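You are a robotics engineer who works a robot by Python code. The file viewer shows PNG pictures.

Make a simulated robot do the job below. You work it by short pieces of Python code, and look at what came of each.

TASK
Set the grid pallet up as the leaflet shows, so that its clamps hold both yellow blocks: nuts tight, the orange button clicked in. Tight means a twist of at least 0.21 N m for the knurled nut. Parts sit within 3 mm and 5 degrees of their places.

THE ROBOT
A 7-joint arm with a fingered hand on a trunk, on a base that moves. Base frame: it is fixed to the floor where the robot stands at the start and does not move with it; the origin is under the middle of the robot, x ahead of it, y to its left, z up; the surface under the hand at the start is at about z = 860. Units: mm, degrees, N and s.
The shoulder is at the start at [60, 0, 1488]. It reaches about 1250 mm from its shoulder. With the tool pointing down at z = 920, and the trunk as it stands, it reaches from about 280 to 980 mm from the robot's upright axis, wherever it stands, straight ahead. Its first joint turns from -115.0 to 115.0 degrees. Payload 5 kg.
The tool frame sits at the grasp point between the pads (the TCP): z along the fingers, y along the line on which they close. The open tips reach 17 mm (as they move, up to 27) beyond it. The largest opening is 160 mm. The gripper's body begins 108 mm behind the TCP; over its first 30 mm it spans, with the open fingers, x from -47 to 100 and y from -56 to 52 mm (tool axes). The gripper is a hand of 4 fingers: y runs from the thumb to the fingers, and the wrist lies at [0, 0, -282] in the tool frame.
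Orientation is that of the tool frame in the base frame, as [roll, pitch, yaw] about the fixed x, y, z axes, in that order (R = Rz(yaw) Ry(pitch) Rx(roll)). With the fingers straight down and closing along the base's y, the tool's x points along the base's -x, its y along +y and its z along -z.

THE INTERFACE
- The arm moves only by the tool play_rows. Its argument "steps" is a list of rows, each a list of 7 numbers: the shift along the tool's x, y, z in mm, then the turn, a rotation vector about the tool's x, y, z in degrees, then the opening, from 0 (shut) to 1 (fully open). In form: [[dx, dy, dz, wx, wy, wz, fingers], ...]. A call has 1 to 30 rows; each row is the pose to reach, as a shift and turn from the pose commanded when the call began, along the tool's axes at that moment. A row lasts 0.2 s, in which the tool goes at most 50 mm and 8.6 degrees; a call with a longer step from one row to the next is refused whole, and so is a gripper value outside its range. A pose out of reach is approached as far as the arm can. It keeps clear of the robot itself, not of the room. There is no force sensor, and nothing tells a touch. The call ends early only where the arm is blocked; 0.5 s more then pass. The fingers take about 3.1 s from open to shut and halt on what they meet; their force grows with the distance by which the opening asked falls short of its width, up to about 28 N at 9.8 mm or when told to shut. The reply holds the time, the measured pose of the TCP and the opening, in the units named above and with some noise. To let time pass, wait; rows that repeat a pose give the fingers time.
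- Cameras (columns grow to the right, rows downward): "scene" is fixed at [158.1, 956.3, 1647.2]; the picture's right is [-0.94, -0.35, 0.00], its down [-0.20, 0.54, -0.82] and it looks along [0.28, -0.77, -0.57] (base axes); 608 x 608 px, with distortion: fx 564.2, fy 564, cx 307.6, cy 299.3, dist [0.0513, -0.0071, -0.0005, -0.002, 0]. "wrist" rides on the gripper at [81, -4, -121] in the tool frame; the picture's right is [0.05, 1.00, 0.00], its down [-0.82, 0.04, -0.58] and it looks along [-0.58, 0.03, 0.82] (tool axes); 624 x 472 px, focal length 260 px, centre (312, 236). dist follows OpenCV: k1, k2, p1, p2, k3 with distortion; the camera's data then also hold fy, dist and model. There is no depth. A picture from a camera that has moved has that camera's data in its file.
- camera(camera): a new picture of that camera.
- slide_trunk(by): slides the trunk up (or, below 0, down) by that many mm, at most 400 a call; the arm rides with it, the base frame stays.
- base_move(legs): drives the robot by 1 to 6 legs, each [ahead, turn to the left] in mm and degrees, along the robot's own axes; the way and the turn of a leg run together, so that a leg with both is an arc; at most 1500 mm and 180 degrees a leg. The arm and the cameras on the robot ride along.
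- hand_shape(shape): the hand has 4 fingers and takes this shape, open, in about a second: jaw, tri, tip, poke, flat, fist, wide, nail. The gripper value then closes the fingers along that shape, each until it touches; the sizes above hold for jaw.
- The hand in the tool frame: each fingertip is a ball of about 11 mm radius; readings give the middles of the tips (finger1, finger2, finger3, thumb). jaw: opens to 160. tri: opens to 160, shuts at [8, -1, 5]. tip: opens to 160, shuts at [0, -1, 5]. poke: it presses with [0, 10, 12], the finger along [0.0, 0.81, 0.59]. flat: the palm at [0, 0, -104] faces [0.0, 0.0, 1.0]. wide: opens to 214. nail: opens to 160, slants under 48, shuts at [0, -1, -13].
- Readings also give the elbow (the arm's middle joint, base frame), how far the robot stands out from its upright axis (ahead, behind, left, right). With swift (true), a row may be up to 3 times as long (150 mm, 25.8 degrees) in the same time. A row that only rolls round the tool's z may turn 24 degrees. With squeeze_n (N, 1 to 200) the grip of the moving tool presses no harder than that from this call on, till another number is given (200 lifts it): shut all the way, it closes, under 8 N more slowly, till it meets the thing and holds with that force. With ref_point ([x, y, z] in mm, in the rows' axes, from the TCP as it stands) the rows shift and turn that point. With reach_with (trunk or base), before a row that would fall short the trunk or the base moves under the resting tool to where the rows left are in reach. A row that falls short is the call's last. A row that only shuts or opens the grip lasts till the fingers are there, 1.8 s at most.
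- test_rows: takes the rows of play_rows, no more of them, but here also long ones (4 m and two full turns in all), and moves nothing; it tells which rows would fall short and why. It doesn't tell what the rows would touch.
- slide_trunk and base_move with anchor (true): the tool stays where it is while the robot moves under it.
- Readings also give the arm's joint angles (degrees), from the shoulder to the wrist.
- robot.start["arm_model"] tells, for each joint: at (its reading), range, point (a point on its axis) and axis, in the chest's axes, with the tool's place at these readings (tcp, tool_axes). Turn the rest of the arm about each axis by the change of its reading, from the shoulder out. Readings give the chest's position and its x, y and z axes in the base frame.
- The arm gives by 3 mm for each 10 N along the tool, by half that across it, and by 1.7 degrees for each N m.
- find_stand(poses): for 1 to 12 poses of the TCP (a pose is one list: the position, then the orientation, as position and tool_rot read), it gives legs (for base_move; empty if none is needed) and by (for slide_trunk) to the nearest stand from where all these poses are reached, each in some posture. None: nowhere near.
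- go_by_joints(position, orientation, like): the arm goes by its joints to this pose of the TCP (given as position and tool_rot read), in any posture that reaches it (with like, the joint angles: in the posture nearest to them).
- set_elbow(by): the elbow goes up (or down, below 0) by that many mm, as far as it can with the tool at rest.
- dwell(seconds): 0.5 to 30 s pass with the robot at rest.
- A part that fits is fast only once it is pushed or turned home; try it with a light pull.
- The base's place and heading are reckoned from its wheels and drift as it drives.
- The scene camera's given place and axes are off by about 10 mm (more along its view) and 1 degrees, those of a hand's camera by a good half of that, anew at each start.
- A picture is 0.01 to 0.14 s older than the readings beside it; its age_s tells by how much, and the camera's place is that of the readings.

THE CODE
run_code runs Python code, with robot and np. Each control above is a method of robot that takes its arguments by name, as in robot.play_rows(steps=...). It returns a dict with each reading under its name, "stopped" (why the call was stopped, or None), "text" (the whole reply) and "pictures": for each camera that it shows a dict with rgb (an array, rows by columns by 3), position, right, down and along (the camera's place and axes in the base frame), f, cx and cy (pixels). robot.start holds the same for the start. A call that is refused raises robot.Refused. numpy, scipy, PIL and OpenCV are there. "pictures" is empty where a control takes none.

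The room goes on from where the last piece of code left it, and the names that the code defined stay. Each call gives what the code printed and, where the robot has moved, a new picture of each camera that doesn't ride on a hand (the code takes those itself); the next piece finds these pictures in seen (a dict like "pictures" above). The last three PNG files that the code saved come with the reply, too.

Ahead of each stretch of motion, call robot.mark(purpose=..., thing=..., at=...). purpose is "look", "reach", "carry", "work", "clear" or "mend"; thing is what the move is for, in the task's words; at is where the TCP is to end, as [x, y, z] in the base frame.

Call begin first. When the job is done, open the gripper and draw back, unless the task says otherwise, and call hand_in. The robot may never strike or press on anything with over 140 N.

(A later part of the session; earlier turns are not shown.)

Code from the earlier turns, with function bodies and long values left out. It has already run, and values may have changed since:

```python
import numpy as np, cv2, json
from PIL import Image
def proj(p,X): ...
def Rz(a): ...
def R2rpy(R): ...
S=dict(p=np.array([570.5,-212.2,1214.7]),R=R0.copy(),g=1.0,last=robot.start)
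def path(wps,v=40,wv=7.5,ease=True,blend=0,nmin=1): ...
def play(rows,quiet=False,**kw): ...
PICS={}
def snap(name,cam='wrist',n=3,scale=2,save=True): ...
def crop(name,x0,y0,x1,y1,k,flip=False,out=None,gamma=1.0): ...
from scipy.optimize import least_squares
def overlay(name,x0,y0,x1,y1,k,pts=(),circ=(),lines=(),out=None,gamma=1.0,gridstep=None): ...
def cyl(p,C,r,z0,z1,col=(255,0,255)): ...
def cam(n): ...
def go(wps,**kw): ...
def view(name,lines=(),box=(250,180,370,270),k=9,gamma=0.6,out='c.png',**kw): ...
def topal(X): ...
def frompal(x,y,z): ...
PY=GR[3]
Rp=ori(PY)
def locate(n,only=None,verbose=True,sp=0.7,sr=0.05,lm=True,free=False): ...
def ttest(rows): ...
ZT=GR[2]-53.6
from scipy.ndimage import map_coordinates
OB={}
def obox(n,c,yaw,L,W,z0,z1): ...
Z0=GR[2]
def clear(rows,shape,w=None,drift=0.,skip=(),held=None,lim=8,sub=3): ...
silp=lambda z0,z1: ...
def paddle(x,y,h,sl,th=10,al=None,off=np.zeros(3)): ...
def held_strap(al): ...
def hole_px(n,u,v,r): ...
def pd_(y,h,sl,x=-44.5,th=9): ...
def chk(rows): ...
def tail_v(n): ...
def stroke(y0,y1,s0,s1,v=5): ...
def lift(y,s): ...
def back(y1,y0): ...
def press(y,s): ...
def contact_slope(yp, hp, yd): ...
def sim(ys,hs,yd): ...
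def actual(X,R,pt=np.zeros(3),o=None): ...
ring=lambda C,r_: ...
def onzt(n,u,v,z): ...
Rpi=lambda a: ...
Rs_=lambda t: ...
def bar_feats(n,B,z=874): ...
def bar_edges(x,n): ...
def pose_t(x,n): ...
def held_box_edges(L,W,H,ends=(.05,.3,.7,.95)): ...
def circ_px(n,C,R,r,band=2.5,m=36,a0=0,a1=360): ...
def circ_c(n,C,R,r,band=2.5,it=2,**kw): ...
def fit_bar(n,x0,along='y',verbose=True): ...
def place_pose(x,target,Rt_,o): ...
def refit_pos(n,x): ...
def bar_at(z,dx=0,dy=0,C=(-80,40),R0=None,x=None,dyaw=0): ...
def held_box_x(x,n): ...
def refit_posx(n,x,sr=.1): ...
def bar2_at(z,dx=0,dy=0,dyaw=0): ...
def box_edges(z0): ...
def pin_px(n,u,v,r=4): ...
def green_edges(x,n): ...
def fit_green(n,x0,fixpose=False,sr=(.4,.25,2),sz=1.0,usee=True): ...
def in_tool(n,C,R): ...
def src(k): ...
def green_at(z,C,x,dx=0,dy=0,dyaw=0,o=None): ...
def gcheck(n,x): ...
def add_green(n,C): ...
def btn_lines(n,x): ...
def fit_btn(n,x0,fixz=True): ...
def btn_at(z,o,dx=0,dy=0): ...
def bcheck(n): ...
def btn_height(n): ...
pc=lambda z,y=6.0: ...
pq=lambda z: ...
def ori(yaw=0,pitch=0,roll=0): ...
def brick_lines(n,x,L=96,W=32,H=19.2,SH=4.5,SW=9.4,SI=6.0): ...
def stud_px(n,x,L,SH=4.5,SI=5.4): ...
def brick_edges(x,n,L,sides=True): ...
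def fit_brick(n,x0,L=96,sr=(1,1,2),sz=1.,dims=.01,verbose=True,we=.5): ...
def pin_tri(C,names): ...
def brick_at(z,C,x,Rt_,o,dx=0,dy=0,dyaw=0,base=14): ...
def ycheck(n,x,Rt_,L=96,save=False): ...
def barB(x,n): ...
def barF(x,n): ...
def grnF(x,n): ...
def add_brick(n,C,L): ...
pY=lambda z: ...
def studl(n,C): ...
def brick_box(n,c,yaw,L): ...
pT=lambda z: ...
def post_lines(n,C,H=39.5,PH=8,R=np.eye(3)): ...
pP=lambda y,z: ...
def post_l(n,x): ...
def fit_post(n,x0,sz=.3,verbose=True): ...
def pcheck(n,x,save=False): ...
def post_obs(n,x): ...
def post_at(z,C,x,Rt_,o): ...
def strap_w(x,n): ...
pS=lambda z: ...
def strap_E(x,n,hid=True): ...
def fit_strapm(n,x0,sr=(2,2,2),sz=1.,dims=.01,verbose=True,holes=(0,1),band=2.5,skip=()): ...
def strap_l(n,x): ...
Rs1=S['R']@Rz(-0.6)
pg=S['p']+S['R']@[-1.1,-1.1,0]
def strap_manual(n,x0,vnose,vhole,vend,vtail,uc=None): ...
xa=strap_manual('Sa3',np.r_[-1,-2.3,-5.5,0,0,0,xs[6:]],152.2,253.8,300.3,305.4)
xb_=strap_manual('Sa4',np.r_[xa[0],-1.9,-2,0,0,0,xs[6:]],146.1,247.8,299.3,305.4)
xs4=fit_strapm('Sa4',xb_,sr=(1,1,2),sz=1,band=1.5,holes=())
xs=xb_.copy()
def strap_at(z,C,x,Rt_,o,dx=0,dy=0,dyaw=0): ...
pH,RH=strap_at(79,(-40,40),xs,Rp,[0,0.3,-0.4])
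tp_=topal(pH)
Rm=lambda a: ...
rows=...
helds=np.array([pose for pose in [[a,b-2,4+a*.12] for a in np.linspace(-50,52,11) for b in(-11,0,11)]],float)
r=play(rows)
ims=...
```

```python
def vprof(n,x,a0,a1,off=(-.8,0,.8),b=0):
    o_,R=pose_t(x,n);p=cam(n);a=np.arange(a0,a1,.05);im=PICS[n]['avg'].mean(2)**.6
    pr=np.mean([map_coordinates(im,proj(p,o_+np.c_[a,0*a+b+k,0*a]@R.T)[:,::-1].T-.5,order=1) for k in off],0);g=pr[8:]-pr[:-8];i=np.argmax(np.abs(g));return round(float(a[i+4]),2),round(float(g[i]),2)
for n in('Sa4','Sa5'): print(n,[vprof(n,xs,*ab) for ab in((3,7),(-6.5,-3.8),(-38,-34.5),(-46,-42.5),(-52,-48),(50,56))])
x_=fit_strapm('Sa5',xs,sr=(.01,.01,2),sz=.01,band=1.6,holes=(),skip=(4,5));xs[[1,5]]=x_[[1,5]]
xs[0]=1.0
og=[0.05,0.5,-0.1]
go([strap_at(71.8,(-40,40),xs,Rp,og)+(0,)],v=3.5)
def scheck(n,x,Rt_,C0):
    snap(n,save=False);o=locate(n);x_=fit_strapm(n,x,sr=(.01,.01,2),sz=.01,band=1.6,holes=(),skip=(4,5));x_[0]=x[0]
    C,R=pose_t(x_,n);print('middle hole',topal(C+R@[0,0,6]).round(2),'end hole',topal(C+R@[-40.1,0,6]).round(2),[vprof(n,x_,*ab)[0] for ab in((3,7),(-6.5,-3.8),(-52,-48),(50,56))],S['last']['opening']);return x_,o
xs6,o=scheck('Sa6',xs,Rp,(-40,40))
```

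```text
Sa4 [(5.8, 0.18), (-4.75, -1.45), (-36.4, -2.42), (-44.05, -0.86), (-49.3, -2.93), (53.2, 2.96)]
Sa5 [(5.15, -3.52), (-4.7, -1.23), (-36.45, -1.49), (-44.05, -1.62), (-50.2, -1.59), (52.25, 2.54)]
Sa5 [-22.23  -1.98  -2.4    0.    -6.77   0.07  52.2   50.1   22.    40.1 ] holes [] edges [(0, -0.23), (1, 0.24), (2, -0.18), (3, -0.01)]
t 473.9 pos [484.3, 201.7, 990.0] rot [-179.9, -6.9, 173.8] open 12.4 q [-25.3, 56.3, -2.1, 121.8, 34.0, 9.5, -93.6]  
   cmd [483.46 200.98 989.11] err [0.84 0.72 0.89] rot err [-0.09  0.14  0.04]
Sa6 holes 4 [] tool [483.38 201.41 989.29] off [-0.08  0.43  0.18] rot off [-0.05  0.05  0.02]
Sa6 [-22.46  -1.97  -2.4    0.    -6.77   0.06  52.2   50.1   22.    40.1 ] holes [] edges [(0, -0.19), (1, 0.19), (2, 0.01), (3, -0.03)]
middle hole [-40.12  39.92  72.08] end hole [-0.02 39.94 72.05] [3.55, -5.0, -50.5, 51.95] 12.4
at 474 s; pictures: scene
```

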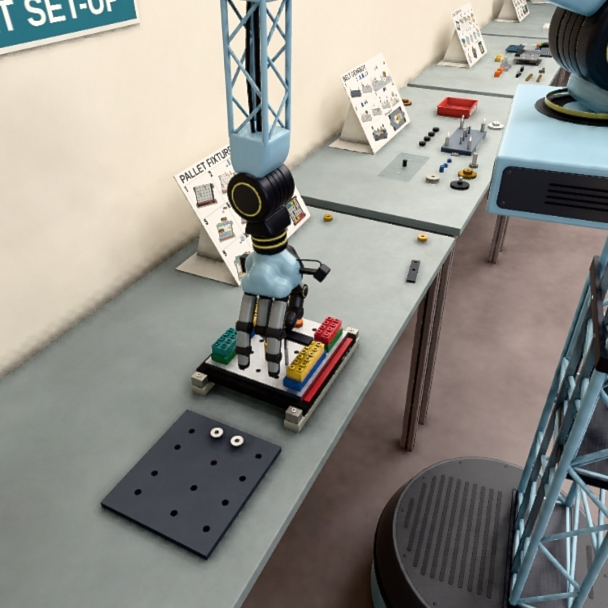

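```python
og=[0.0,0.45,0.1]
play([strap_at(z,(-40,40),xs,Rp,og)+(0,) for z in(70.3,68.7,67.1,65.5,64)])
xs7,o=scheck('Sa7',xs,Rp,(-40,40))
ims=[overlay(n,250,130,370,320,6,gamma=.5,lines=strap_l(n,xs)+cyl(cam(n),frompal(-40,40,0),4,Z0,Z0+68.5),out='t.png') for n in('Sa6','Sa7')]
Image.fromarray(np.hstack(ims)).save('c.png')
```

```text
t 475.2 pos [483.1, 202.6, 981.5] rot [-179.9, -6.9, 173.8] open 12.4 q [-25.0, 57.3, -1.7, 121.3, 33.9, 8.8, -93.6]  
   cmd [483.51 201.03 981.11] err [-0.41  1.57  0.39] rot err [-0.09  0.14  0.04]
Sa7 holes 4 [] tool [483.37 201.49 980.42] off [-0.14  0.46 -0.69] rot off [-0.09  0.03  0.01]
Sa7 [-18.03  -2.14  -2.4    0.    -6.77   0.33  52.2   50.1   22.    40.1 ] holes [] edges [(0, -0.27), (1, 0.29), (2, 0.05), (3, -0.47)]
middle hole [-40.14  39.82  63.21] end hole [-0.04 39.65 63.2 ] [5.0, -4.05, -50.5, 51.95] 12.4
at 475 s; pictures: scene, t.png, c.png
```

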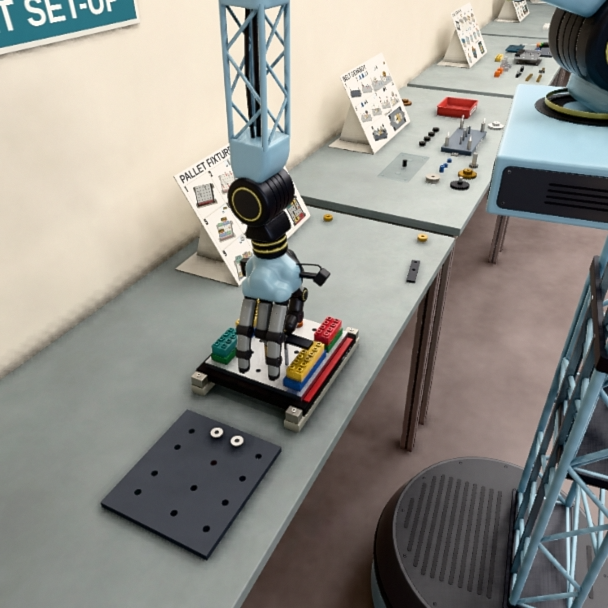

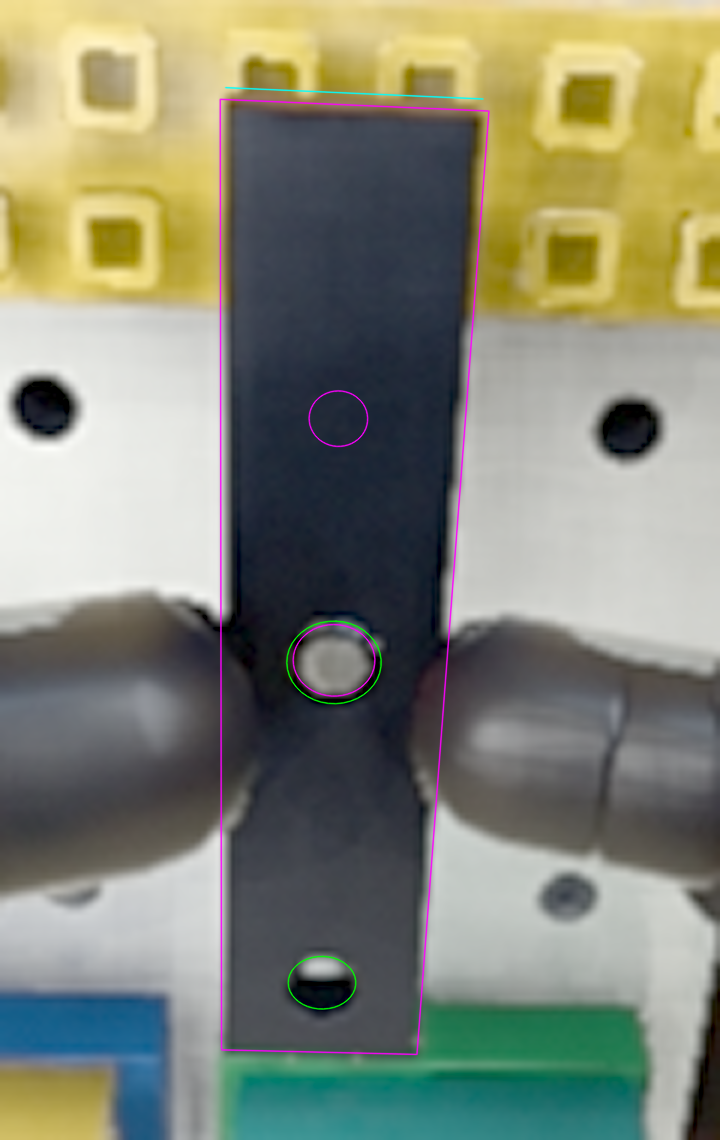

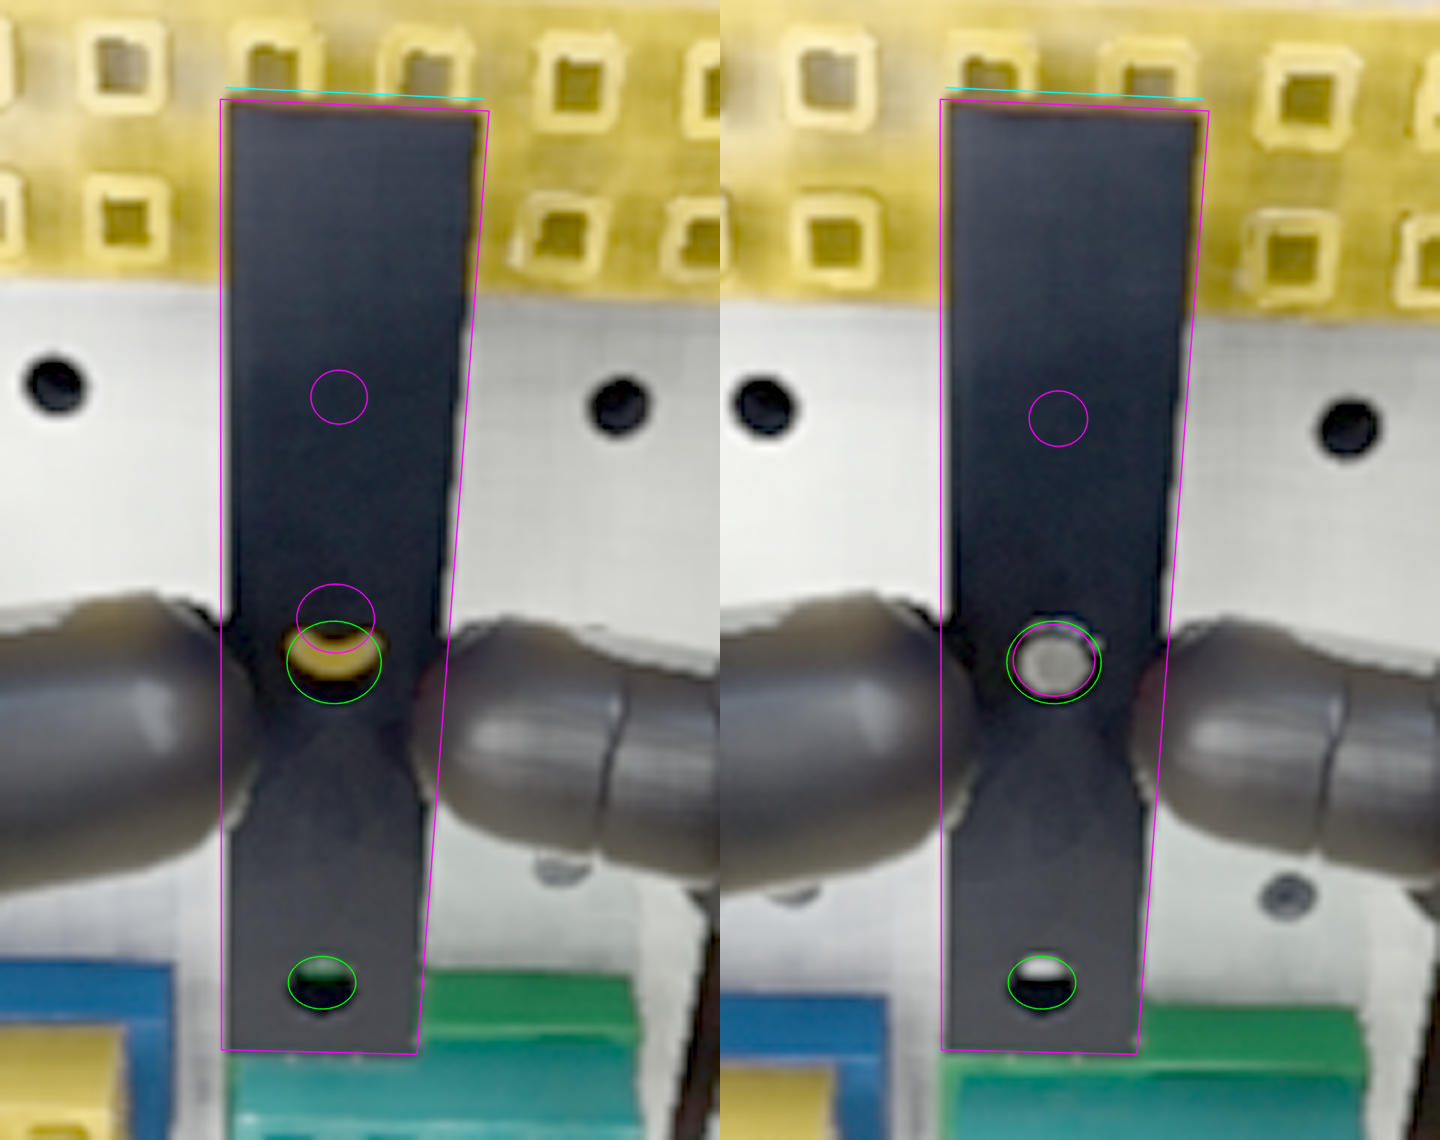

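```python
og=[-0.1,0.45,-0.3]
play([strap_at(z,(-40,40),xs,Rp,og)+(0,) for z in(61,57,53.5,51,49,47,45,43.5)])
xs8,o=scheck('Sa8',xs,Rp,(-40,40))
ims=[overlay(n,250,130,370,320,6,gamma=.5,lines=l_,out='t.png') for n,l_ in(('Sa8',[]),('Sa8',strap_l('Sa8',xs)+cyl(cam('Sa8'),frompal(0,40,0),3,Z0+39,Z0+49.5)))]
Image.fromarray(np.hstack(ims)).save('c.png')
```

```text
t 477.1 pos [483.4, 201.3, 961.5] rot [-179.9, -6.9, 173.8] open 12.4 q [-24.0, 59.7, -0.8, 120.1, 33.5, 7.4, -93.7]  
   cmd [483.61 201.03 961.01] err [-0.21  0.27  0.49] rot err [-0.09  0.14  0.04]
Sa8 holes 6 [] tool [483.23 201.11 961.16] off [-0.38  0.08  0.15] rot off [-0.1   0.08  0.03]
Sa8 [-15.21  -2.03  -2.4    0.    -6.77   0.19  52.2   50.1   22.    40.1 ] holes [] edges [(0, -0.25), (1, 0.32), (2, 0.27), (3, -0.19)]
middle hole [-40.25  39.55  43.95] end hole [-0.15 39.49 43.91] [4.75, -6.3, -50.85, 51.95] 12.4
at 477 s; pictures: scene, t.png, c.png
```

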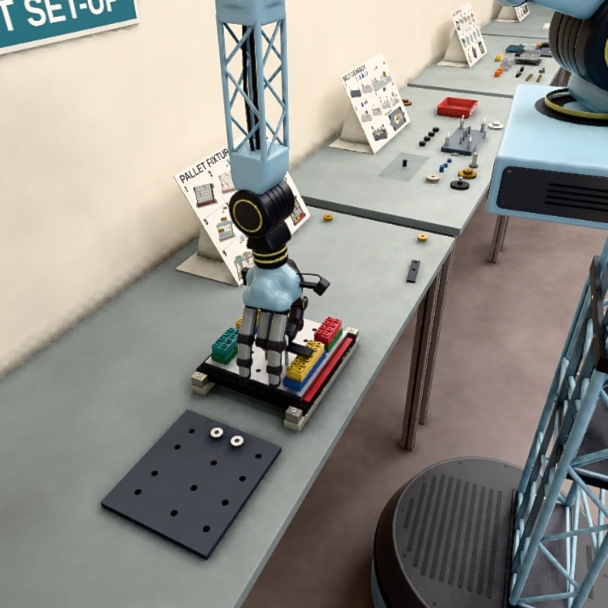

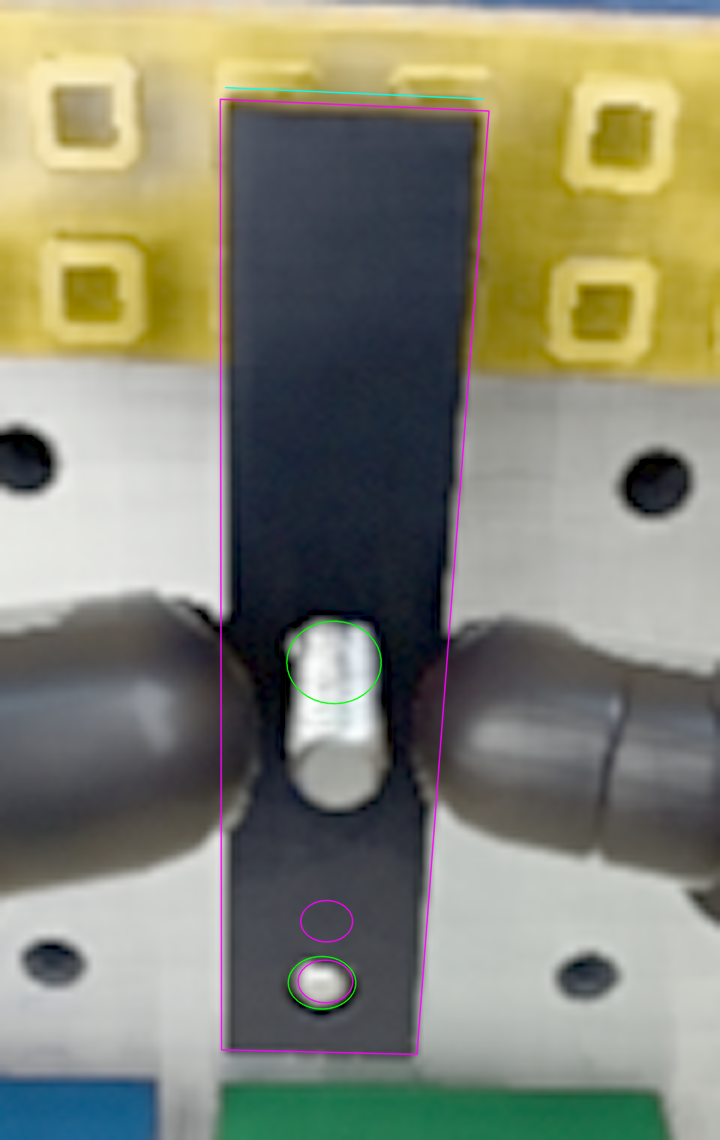

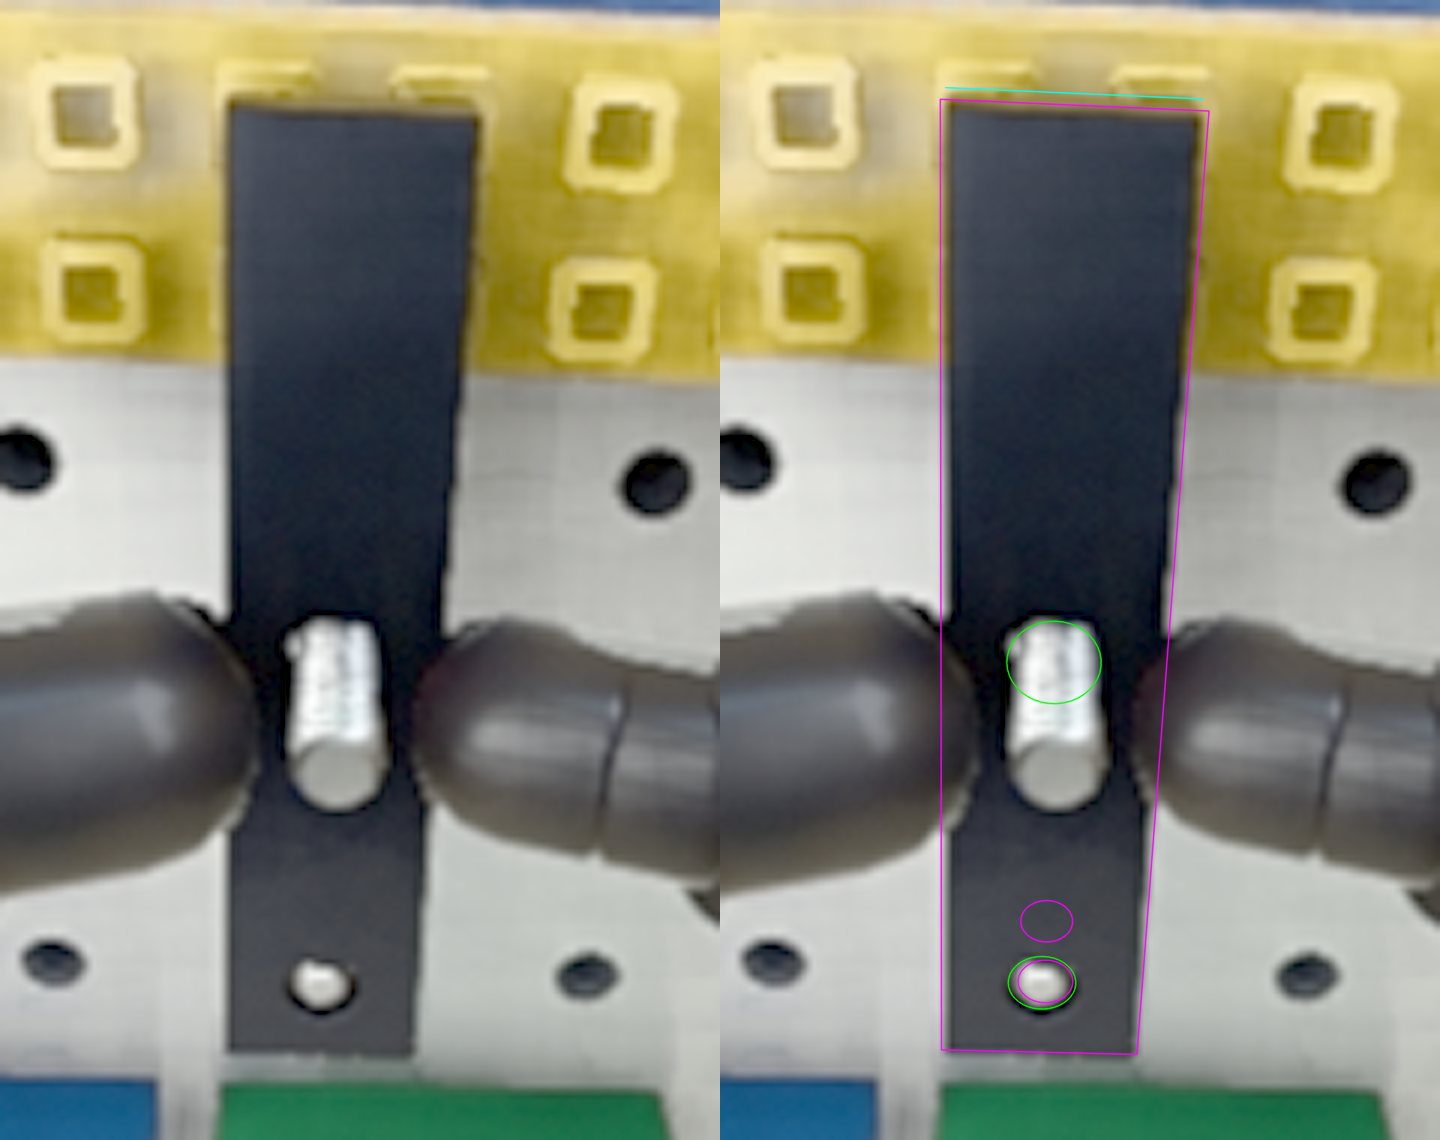

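```python
play([strap_at(z,(-40,40),xs,Rp,og)+(0,) for z in(41,38.7)],quiet=True)
p0,Rc=S['p'].copy(),S['R'].copy();t0=topal(p0)
robot.mark(purpose='clear',thing='black strap (front clamp)',at=[float(v) for v in frompal(t0[0],t0[1],95)])
play([(p0,Rc,30/160)])
snap('Sa9',save=False);locate('Sa9')
def strap_seat(n,C,Rt_): return np.r_[in_tool(n,frompal(*C,45),Rt_),xs[6:]]
ims=[overlay('Sa9',250,130,370,320,6,gamma=.5,lines=l_,out='t.png') for l_ in([],strap_l('Sa9',strap_seat('Sa9',(-40,40),Rp)))]
Image.fromarray(np.hstack(ims)).save('c.png')
obox('strapF',frompal(-41,40,0),PY,102.3,22,Z0+39,Z0+45)
SC=np.array([334.5,-298.8,ZT]);Rs2=ori(94.4-180)
pS=lambda z:SC+[0,0,z]-Rs2@[0.6,-2.0,0]
w=30/160
rows=path([(frompal(t0[0],t0[1],78),Rc,w),(frompal(-45,20,98),Rp,w),(frompal(-70,-130,96),Rz(-28)@Rp,w),(pS(80)+[10,50,0],Rz(3)@Rs2,w),(pS(22),Rs2,w)],v=40,blend=.6)
clear([(p0,Rc,w)]+rows+[(pS(0),Rs2,w)],'nail',lim=14);print(len(rows),ttest(rows))
```

```text
t 479.3 pos [483.8, 200.8, 956.8] rot [-179.9, -6.9, 173.8] open 29.1 q [-23.8, 60.2, -0.6, 119.8, 33.4, 7.2, -93.7]  
   cmd [483.61 201.03 956.21] err [ 0.19 -0.23  0.59] rot err [-0.09  0.14  0.04]
Sa9 holes 6 ['w0', 'w1'] tool [484.14 201.04 956.43] off [0.53 0.   0.22] rot off [-0.08  0.06  0.01]
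clear: table-f2nail -0.4@18, table-thnail 0.5@18, table-f10 4.5@18, table-f30 4.5@18, strap2-th0 5.4@18, strap2-f20 6.6@18, strapF-th0 7.1@0, strapF-f20 7.8@0, stud1-th0 10.6@0, stud1-f2nail 11.8@2
17 every row is in reach
at 479 s; pictures: scene, t.png, c.png
```

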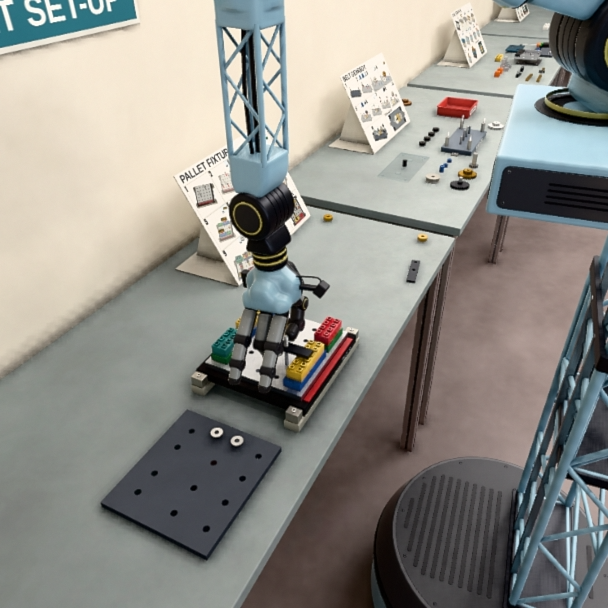

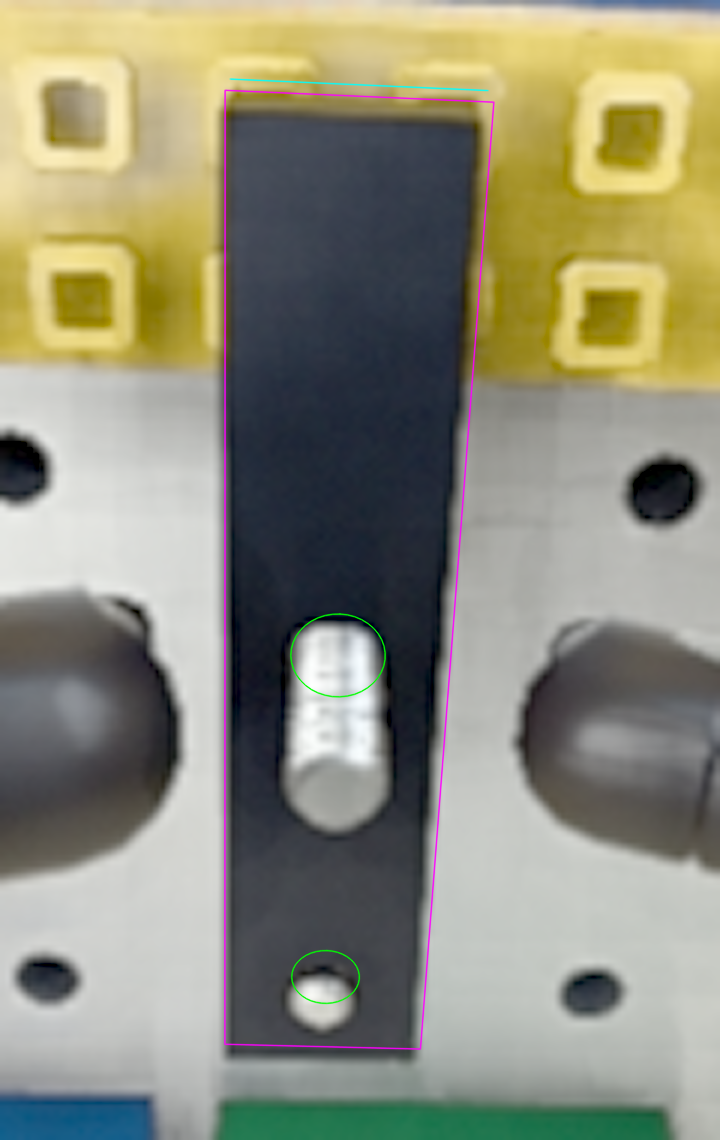

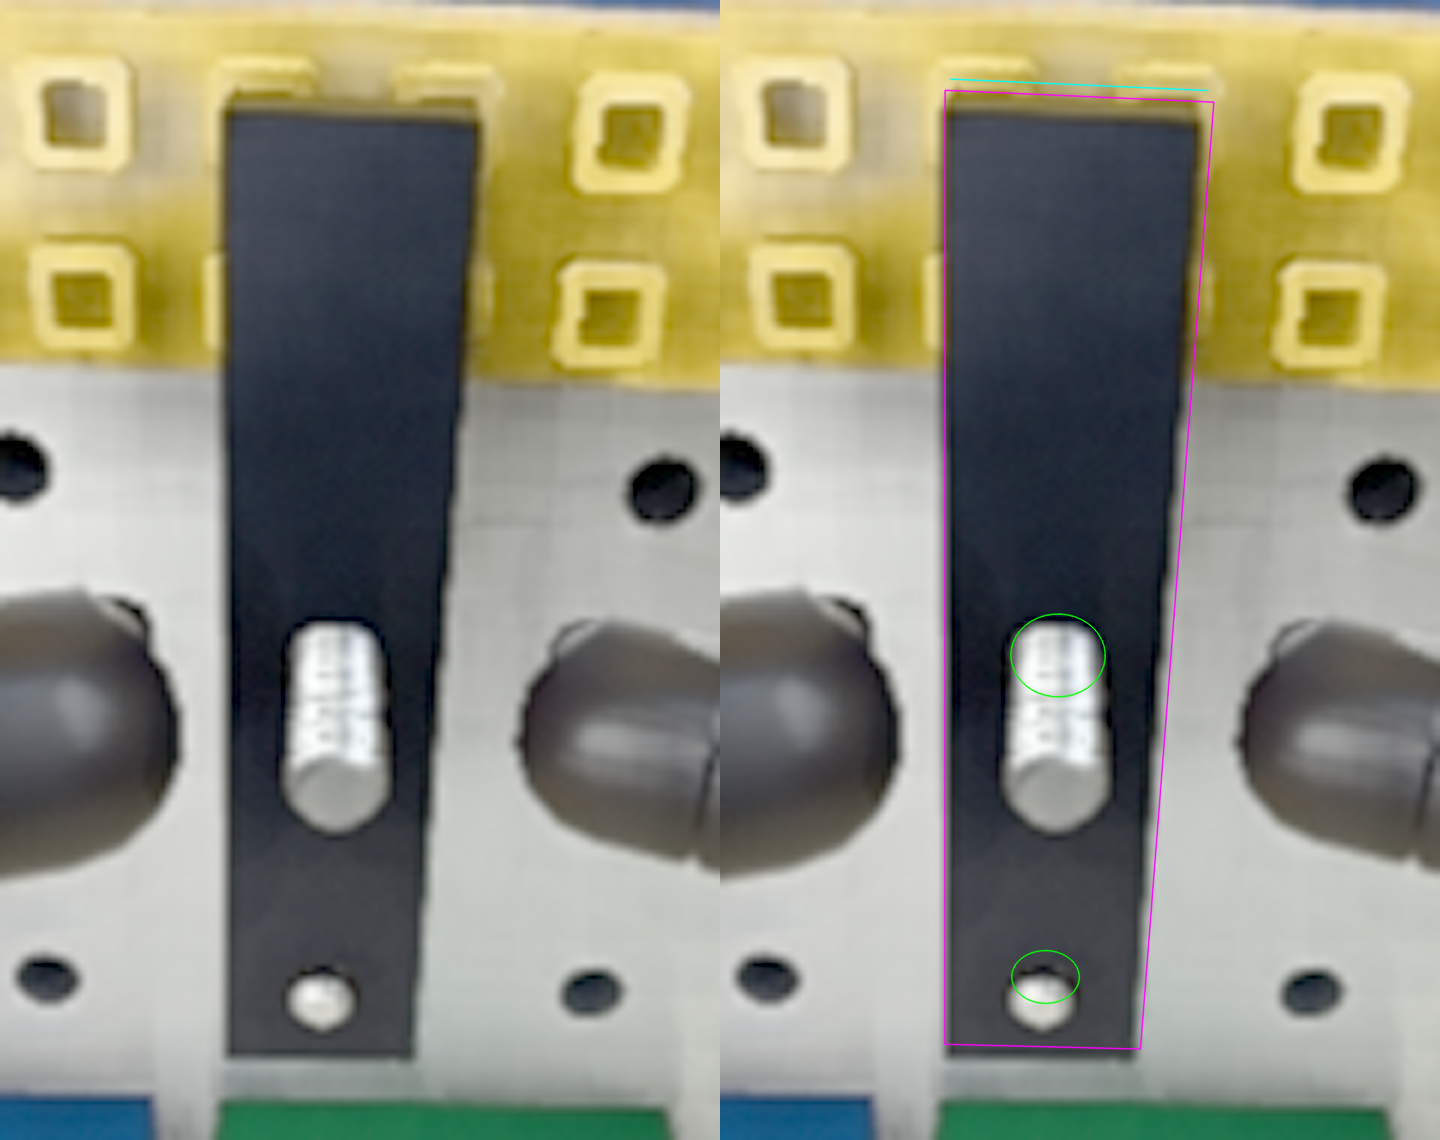

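```python
robot.mark(purpose='reach',thing='black strap (back clamp)',at=[float(v) for v in pS(0)])
play(rows)
snap('Sb1');PICS['Sb1']['e']=np.zeros(6);print(S['last']['fingertips'])
x0=np.r_[in_tool('Sb1',SC+[0,0,6],Rs2),xs[6:]];print(x0)
xu1=fit_strapm('Sb1',x0,sr=(.2,.2,2),sz=.7,holes=(),band=3)
view('Sb1',strap_l('Sb1',xu1),box=(260,125,350,295),k=8,gamma=.5)
```

```text
t 483.2 pos [337.4, -299.1, 883.2] rot [179.9, 0.0, 94.5] open 29.2 q [54.5, 70.0, 6.6, 125.1, 22.4, -16.3, -78.4]  
   cmd [ 336.54 -299.24  882.12] err [0.86 0.14 1.08] rot err [ 0.01 -0.1   0.1 ]
[[30.2, 124.4, -14.5], [-0.4, 26.6, -10.6], [-29.2, 123.2, -14.5], [0.0, -28.3, -13.8]]
[ 1.56 -3.17 17.53  0.    0.03  0.12 52.2  50.1  22.   40.1 ]
Sb1 [ 1.42 -0.88 16.26 -0.01  0.01  0.33 52.2  50.1  22.   40.1 ] holes [] edges [(0, -0.01), (1, -0.01), (2, 0.19), (3, -0.21), (4, 0.02), (5, -0.01)]
at 483 s; pictures: scene, Sb1.png, c.png
```

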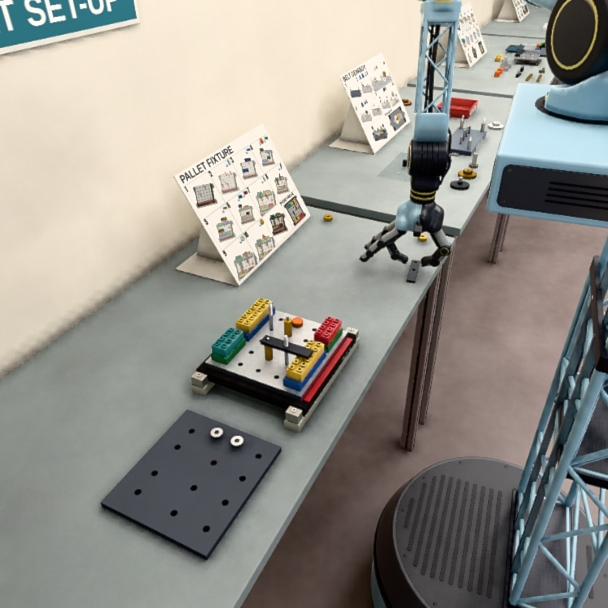

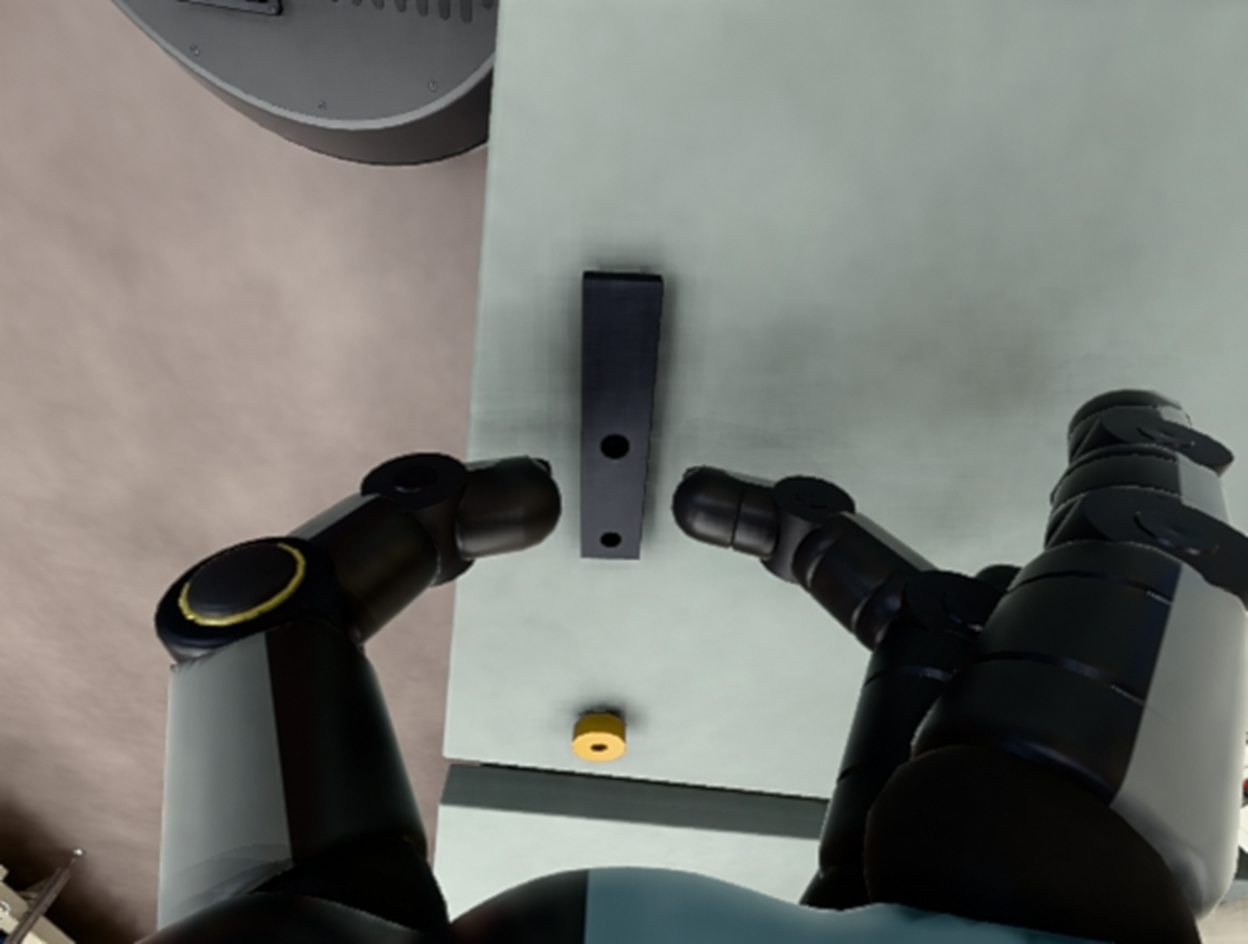

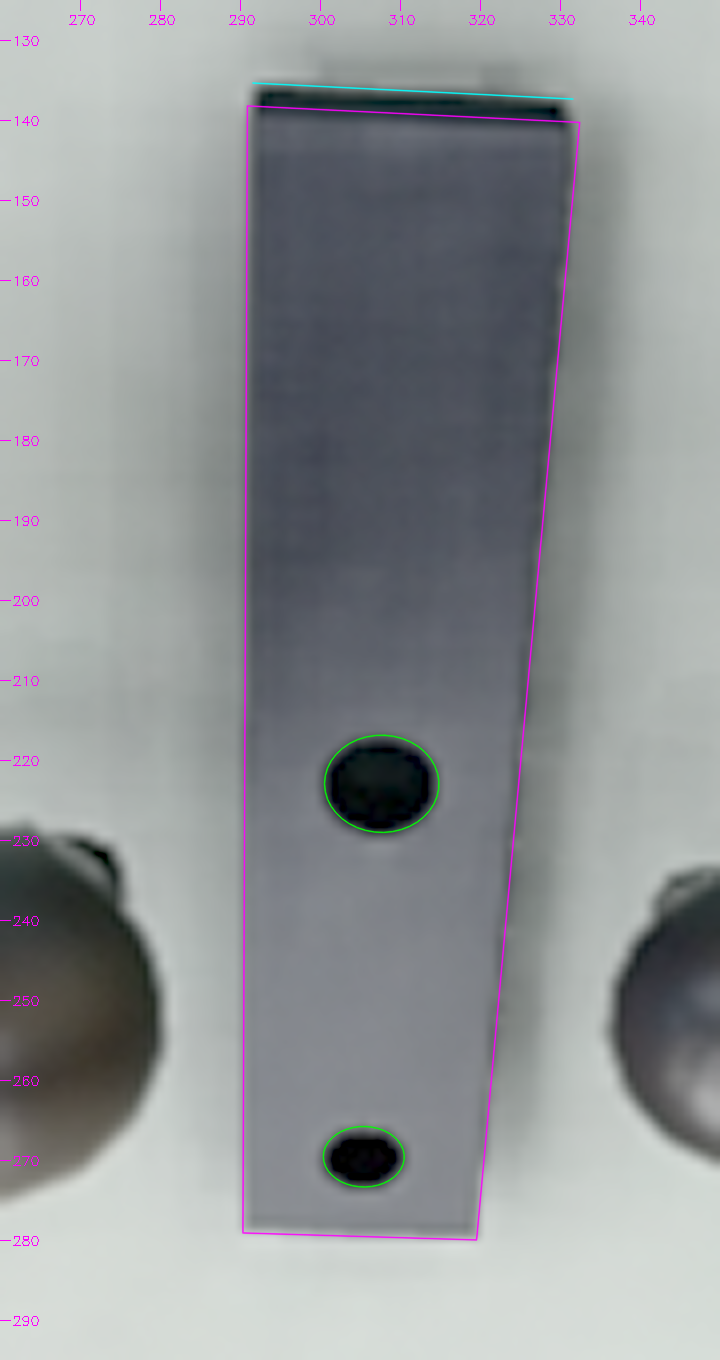

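```python
Rs2=S['R']@Rz(0.3)
pg=S['p']+S['R']@[2.4,1.3,0]+[0.3,0,0];pg[2]=ZT-0.3
go([(pg+[0,0,5],Rs2,w),(pg,Rs2,w)],v=7)
r=play([(pg,Rs2,0)],squeeze_n=7);print(r['fingertips'])
snap('Sb2',save=False)
robot.mark(purpose='carry',thing='black strap (back clamp)',at=[float(v) for v in frompal(40,-42,44)])
r=play([(pg+[0,0,8],Rs2,0),(pg+[0,0,16],Rs2,0),(pg+[0,0,24],Rs2,0)]);print(r['fingertips'])
snap('Sb3',save=False)
xu2=fit_strapm('Sb2',np.r_[-1,-2.2,-6.5,0,0,0,xs[6:]],sr=(.2,.2,2),sz=1,holes=(),band=3)
ims=[overlay(n,260,130,360,320,7,gamma=.5,lines=strap_l(n,x),out='t.png',gridstep=10) for n,x in(('Sb2',xu2),('Sb3',np.r_[xu2[:2],-2.4,0,0,0,xs[6:]]))]
Image.fromarray(np.hstack(ims)).save('c.png')
```

```text
t 484.5 pos [339.5, -298.9, 858.6] rot [179.9, 0.1, 94.1] open 29.2 q [54.4, 73.0, 6.7, 123.0, 22.0, -17.2, -77.7]  
   cmd [ 337.95 -296.75  859.82] err [ 1.55 -2.15 -1.22] rot err [-0.09 -0.11  0.  ]
t 486.0 pos [338.8, -298.1, 861.0] rot [179.6, 0.1, 94.3] open 15.6 q [54.7, 72.9, 6.9, 123.2, 21.8, -17.4, -77.7]  
   cmd [ 337.95 -296.75  859.82] err [ 0.85 -1.35  1.18] rot err [-0.07 -0.41  0.2 ]
[[29.7, 116.0, -7.9], [0.3, 15.8, -11.5], [-30.0, 115.5, -7.5], [0.0, -23.1, -15.2]]
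t 487.1 pos [336.8, -296.1, 883.4] rot [179.8, 0.1, 94.1] open 13.0 q [54.2, 70.1, 6.6, 125.4, 21.9, -16.7, -77.1]  
   cmd [ 337.95 -296.75  883.82] err [-1.15  0.65 -0.42] rot err [-0.09 -0.21  0.  ]
[[30.2, 97.2, 3.7], [0.3, 15.8, -11.5], [-30.4, 99.0, 3.3], [-0.6, -21.4, -14.5]]
Sb2 [ 0.09 -3.08 -6.14  0.02  0.07 -0.2  52.2  50.1  22.   40.1 ] holes [] edges [(0, 0.01), (1, 0.18), (2, 0.07), (3, -0.13), (4, 0.02), (5, -0.01)]
at 487 s; pictures: scene, t.png, c.png
```

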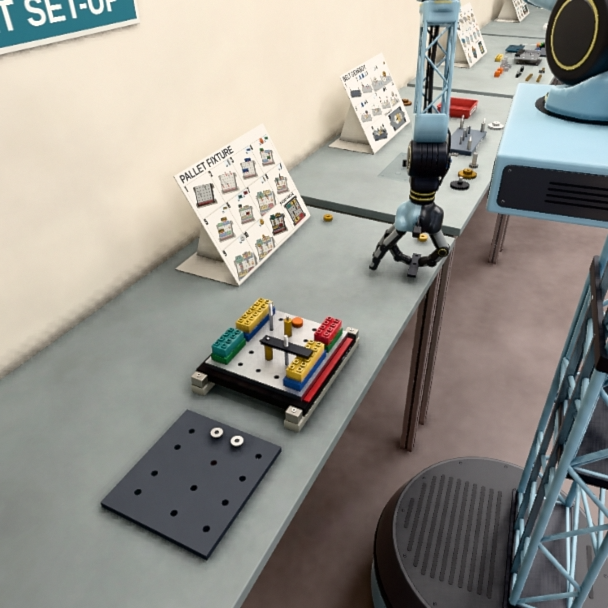

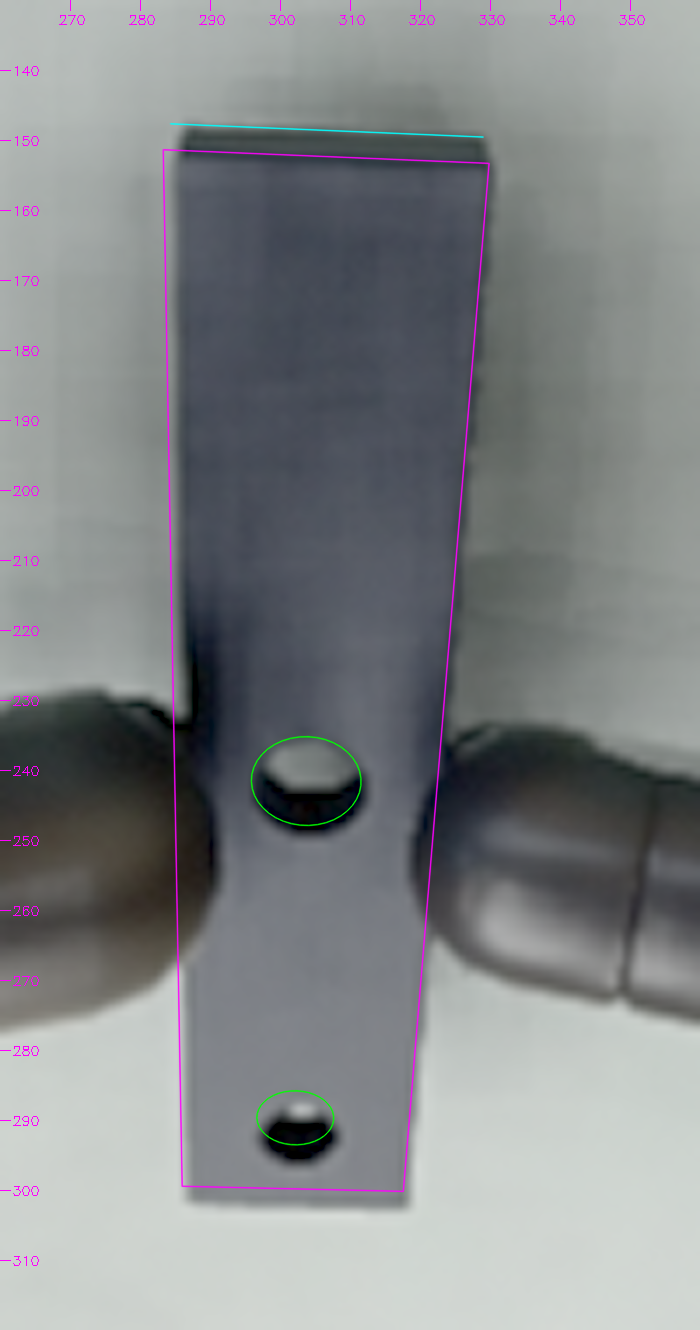

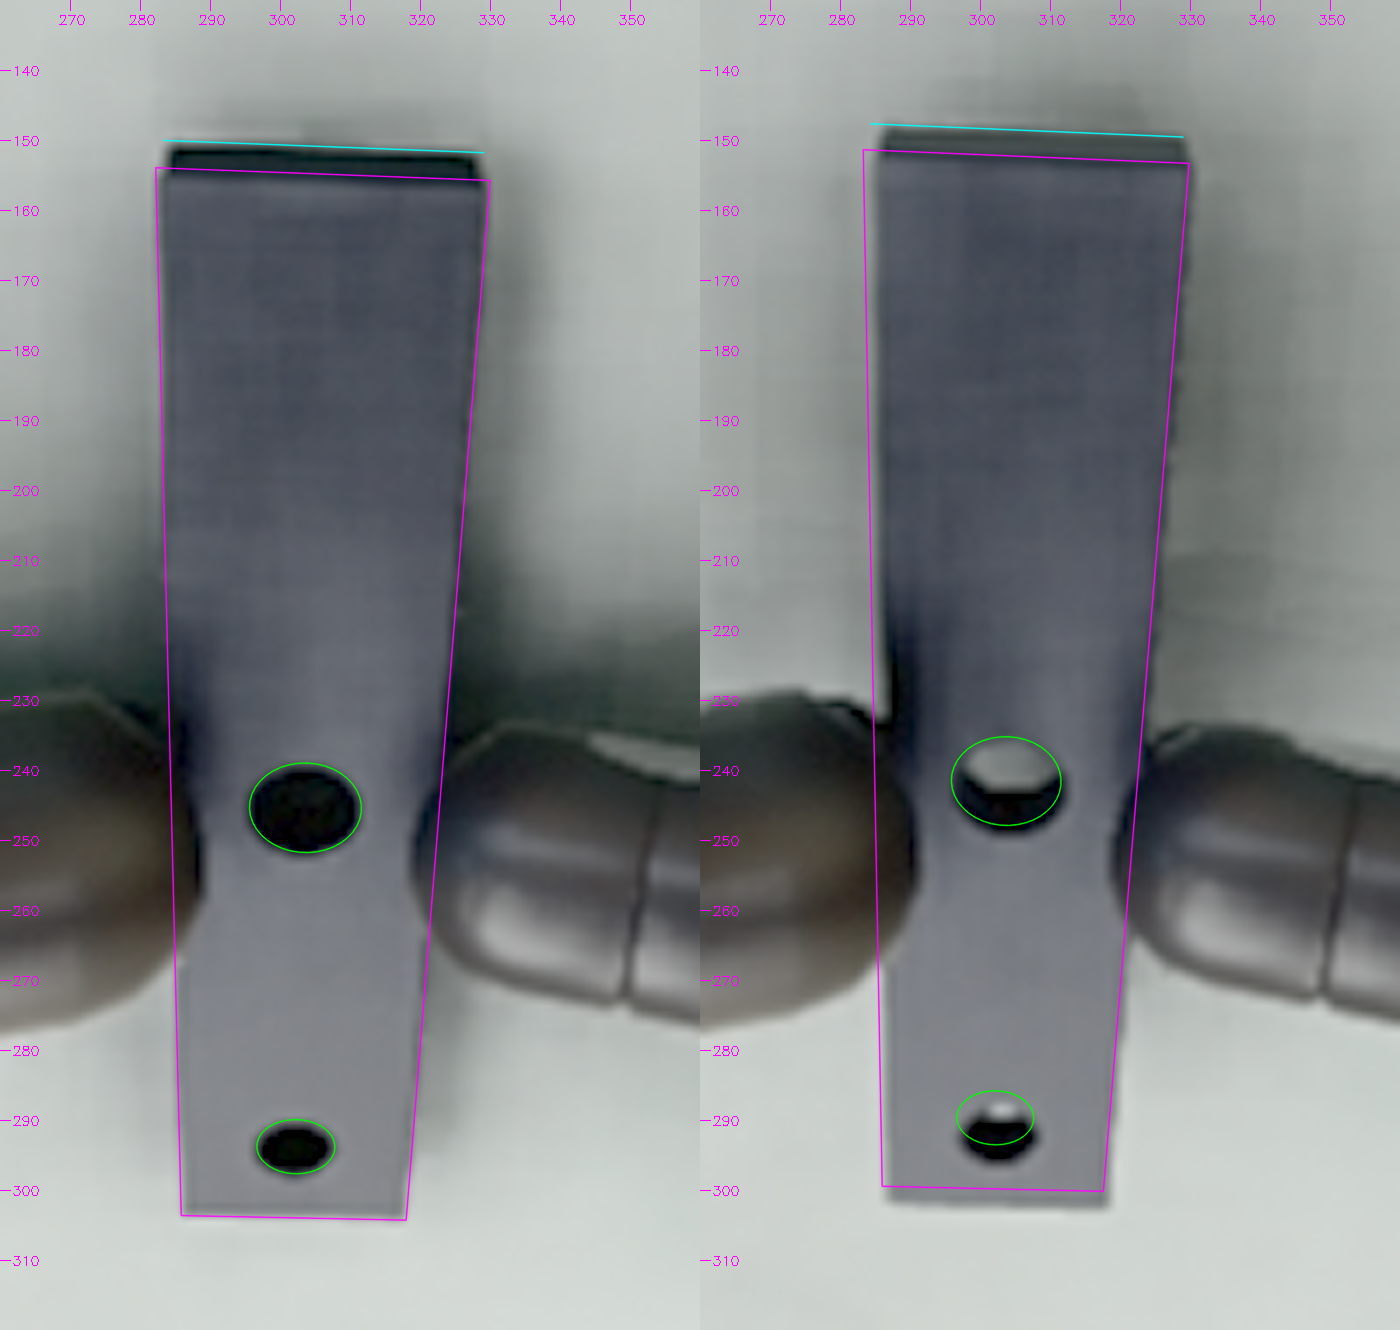

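```python
xu3=fit_strapm('Sb3',np.r_[-0.3,-2.5,-2.6,0,-2,0,xs[6:]],sr=(.1,2,2),sz=.05,holes=(),band=2)
print([vprof('Sb3',xu3,*ab) for ab in((3,7),(-6.5,-3.8),(-38,-34.5),(-46,-42.5),(-52,-48),(50,56))])
print([vprof('Sb2',xu2,*ab) for ab in((3,7),(-6.5,-3.8),(-38,-34.5),(-46,-42.5),(-52,-48),(50,56))])
OB.pop('strap2')
R180=ori(PY-180)
pH,RH=strap_at(79,(40,-40),xu3,R180,[0,0.3,-0.2]);tp_=topal(pH);print(tp_,R2rpy(RH))
Rm=lambda a:Rz(a)@RH
rows=path([(pg+[3,3,60],Rs2,0),(frompal(-70,-270,75),Rm(62),0),(frompal(25,-110,98),Rm(12),0),(frompal(tp_[0],tp_[1]-8,96),RH,0),(pH,RH,0)],v=26,wv=6.5,blend=1.0)
clear(rows,'nail',w=13,drift=1,held=helds,lim=16);clear([(pH,RH,0),(pH-[0,0,40],RH,0)],'nail',w=13,drift=1,lim=16,sub=10);print(len(rows),ttest(rows))
```

```text
Sb3 [-0.16 -2.55 -2.62  0.   -2.41  0.08 52.2  50.1  22.   40.1 ] holes [] edges [(0, 0.19), (1, -0.23), (2, -0.01), (3, 0.02), (4, -0.04), (5, 0.01)]
[(4.25, -1.14), (-4.7, -3.56), (-37.8, 3.82), (-43.95, -3.48), (-50.2, -1.98), (53.55, 2.79)]
[(4.0, 3.04), (-4.65, -3.44), (-37.15, 3.5), (-43.85, -2.16), (-49.85, -2.21), (53.95, 4.08)]
[ 40.3  -42.84  82.59] [180.    -2.41  -6.21]
clear: stud3-held 10.0@21, stud3-thnail 15.9@21
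clear: stud3-th0 0.0@1, stud3-f20 6.1@1
22 every row is in reach
at 487 s; pictures: scene
```

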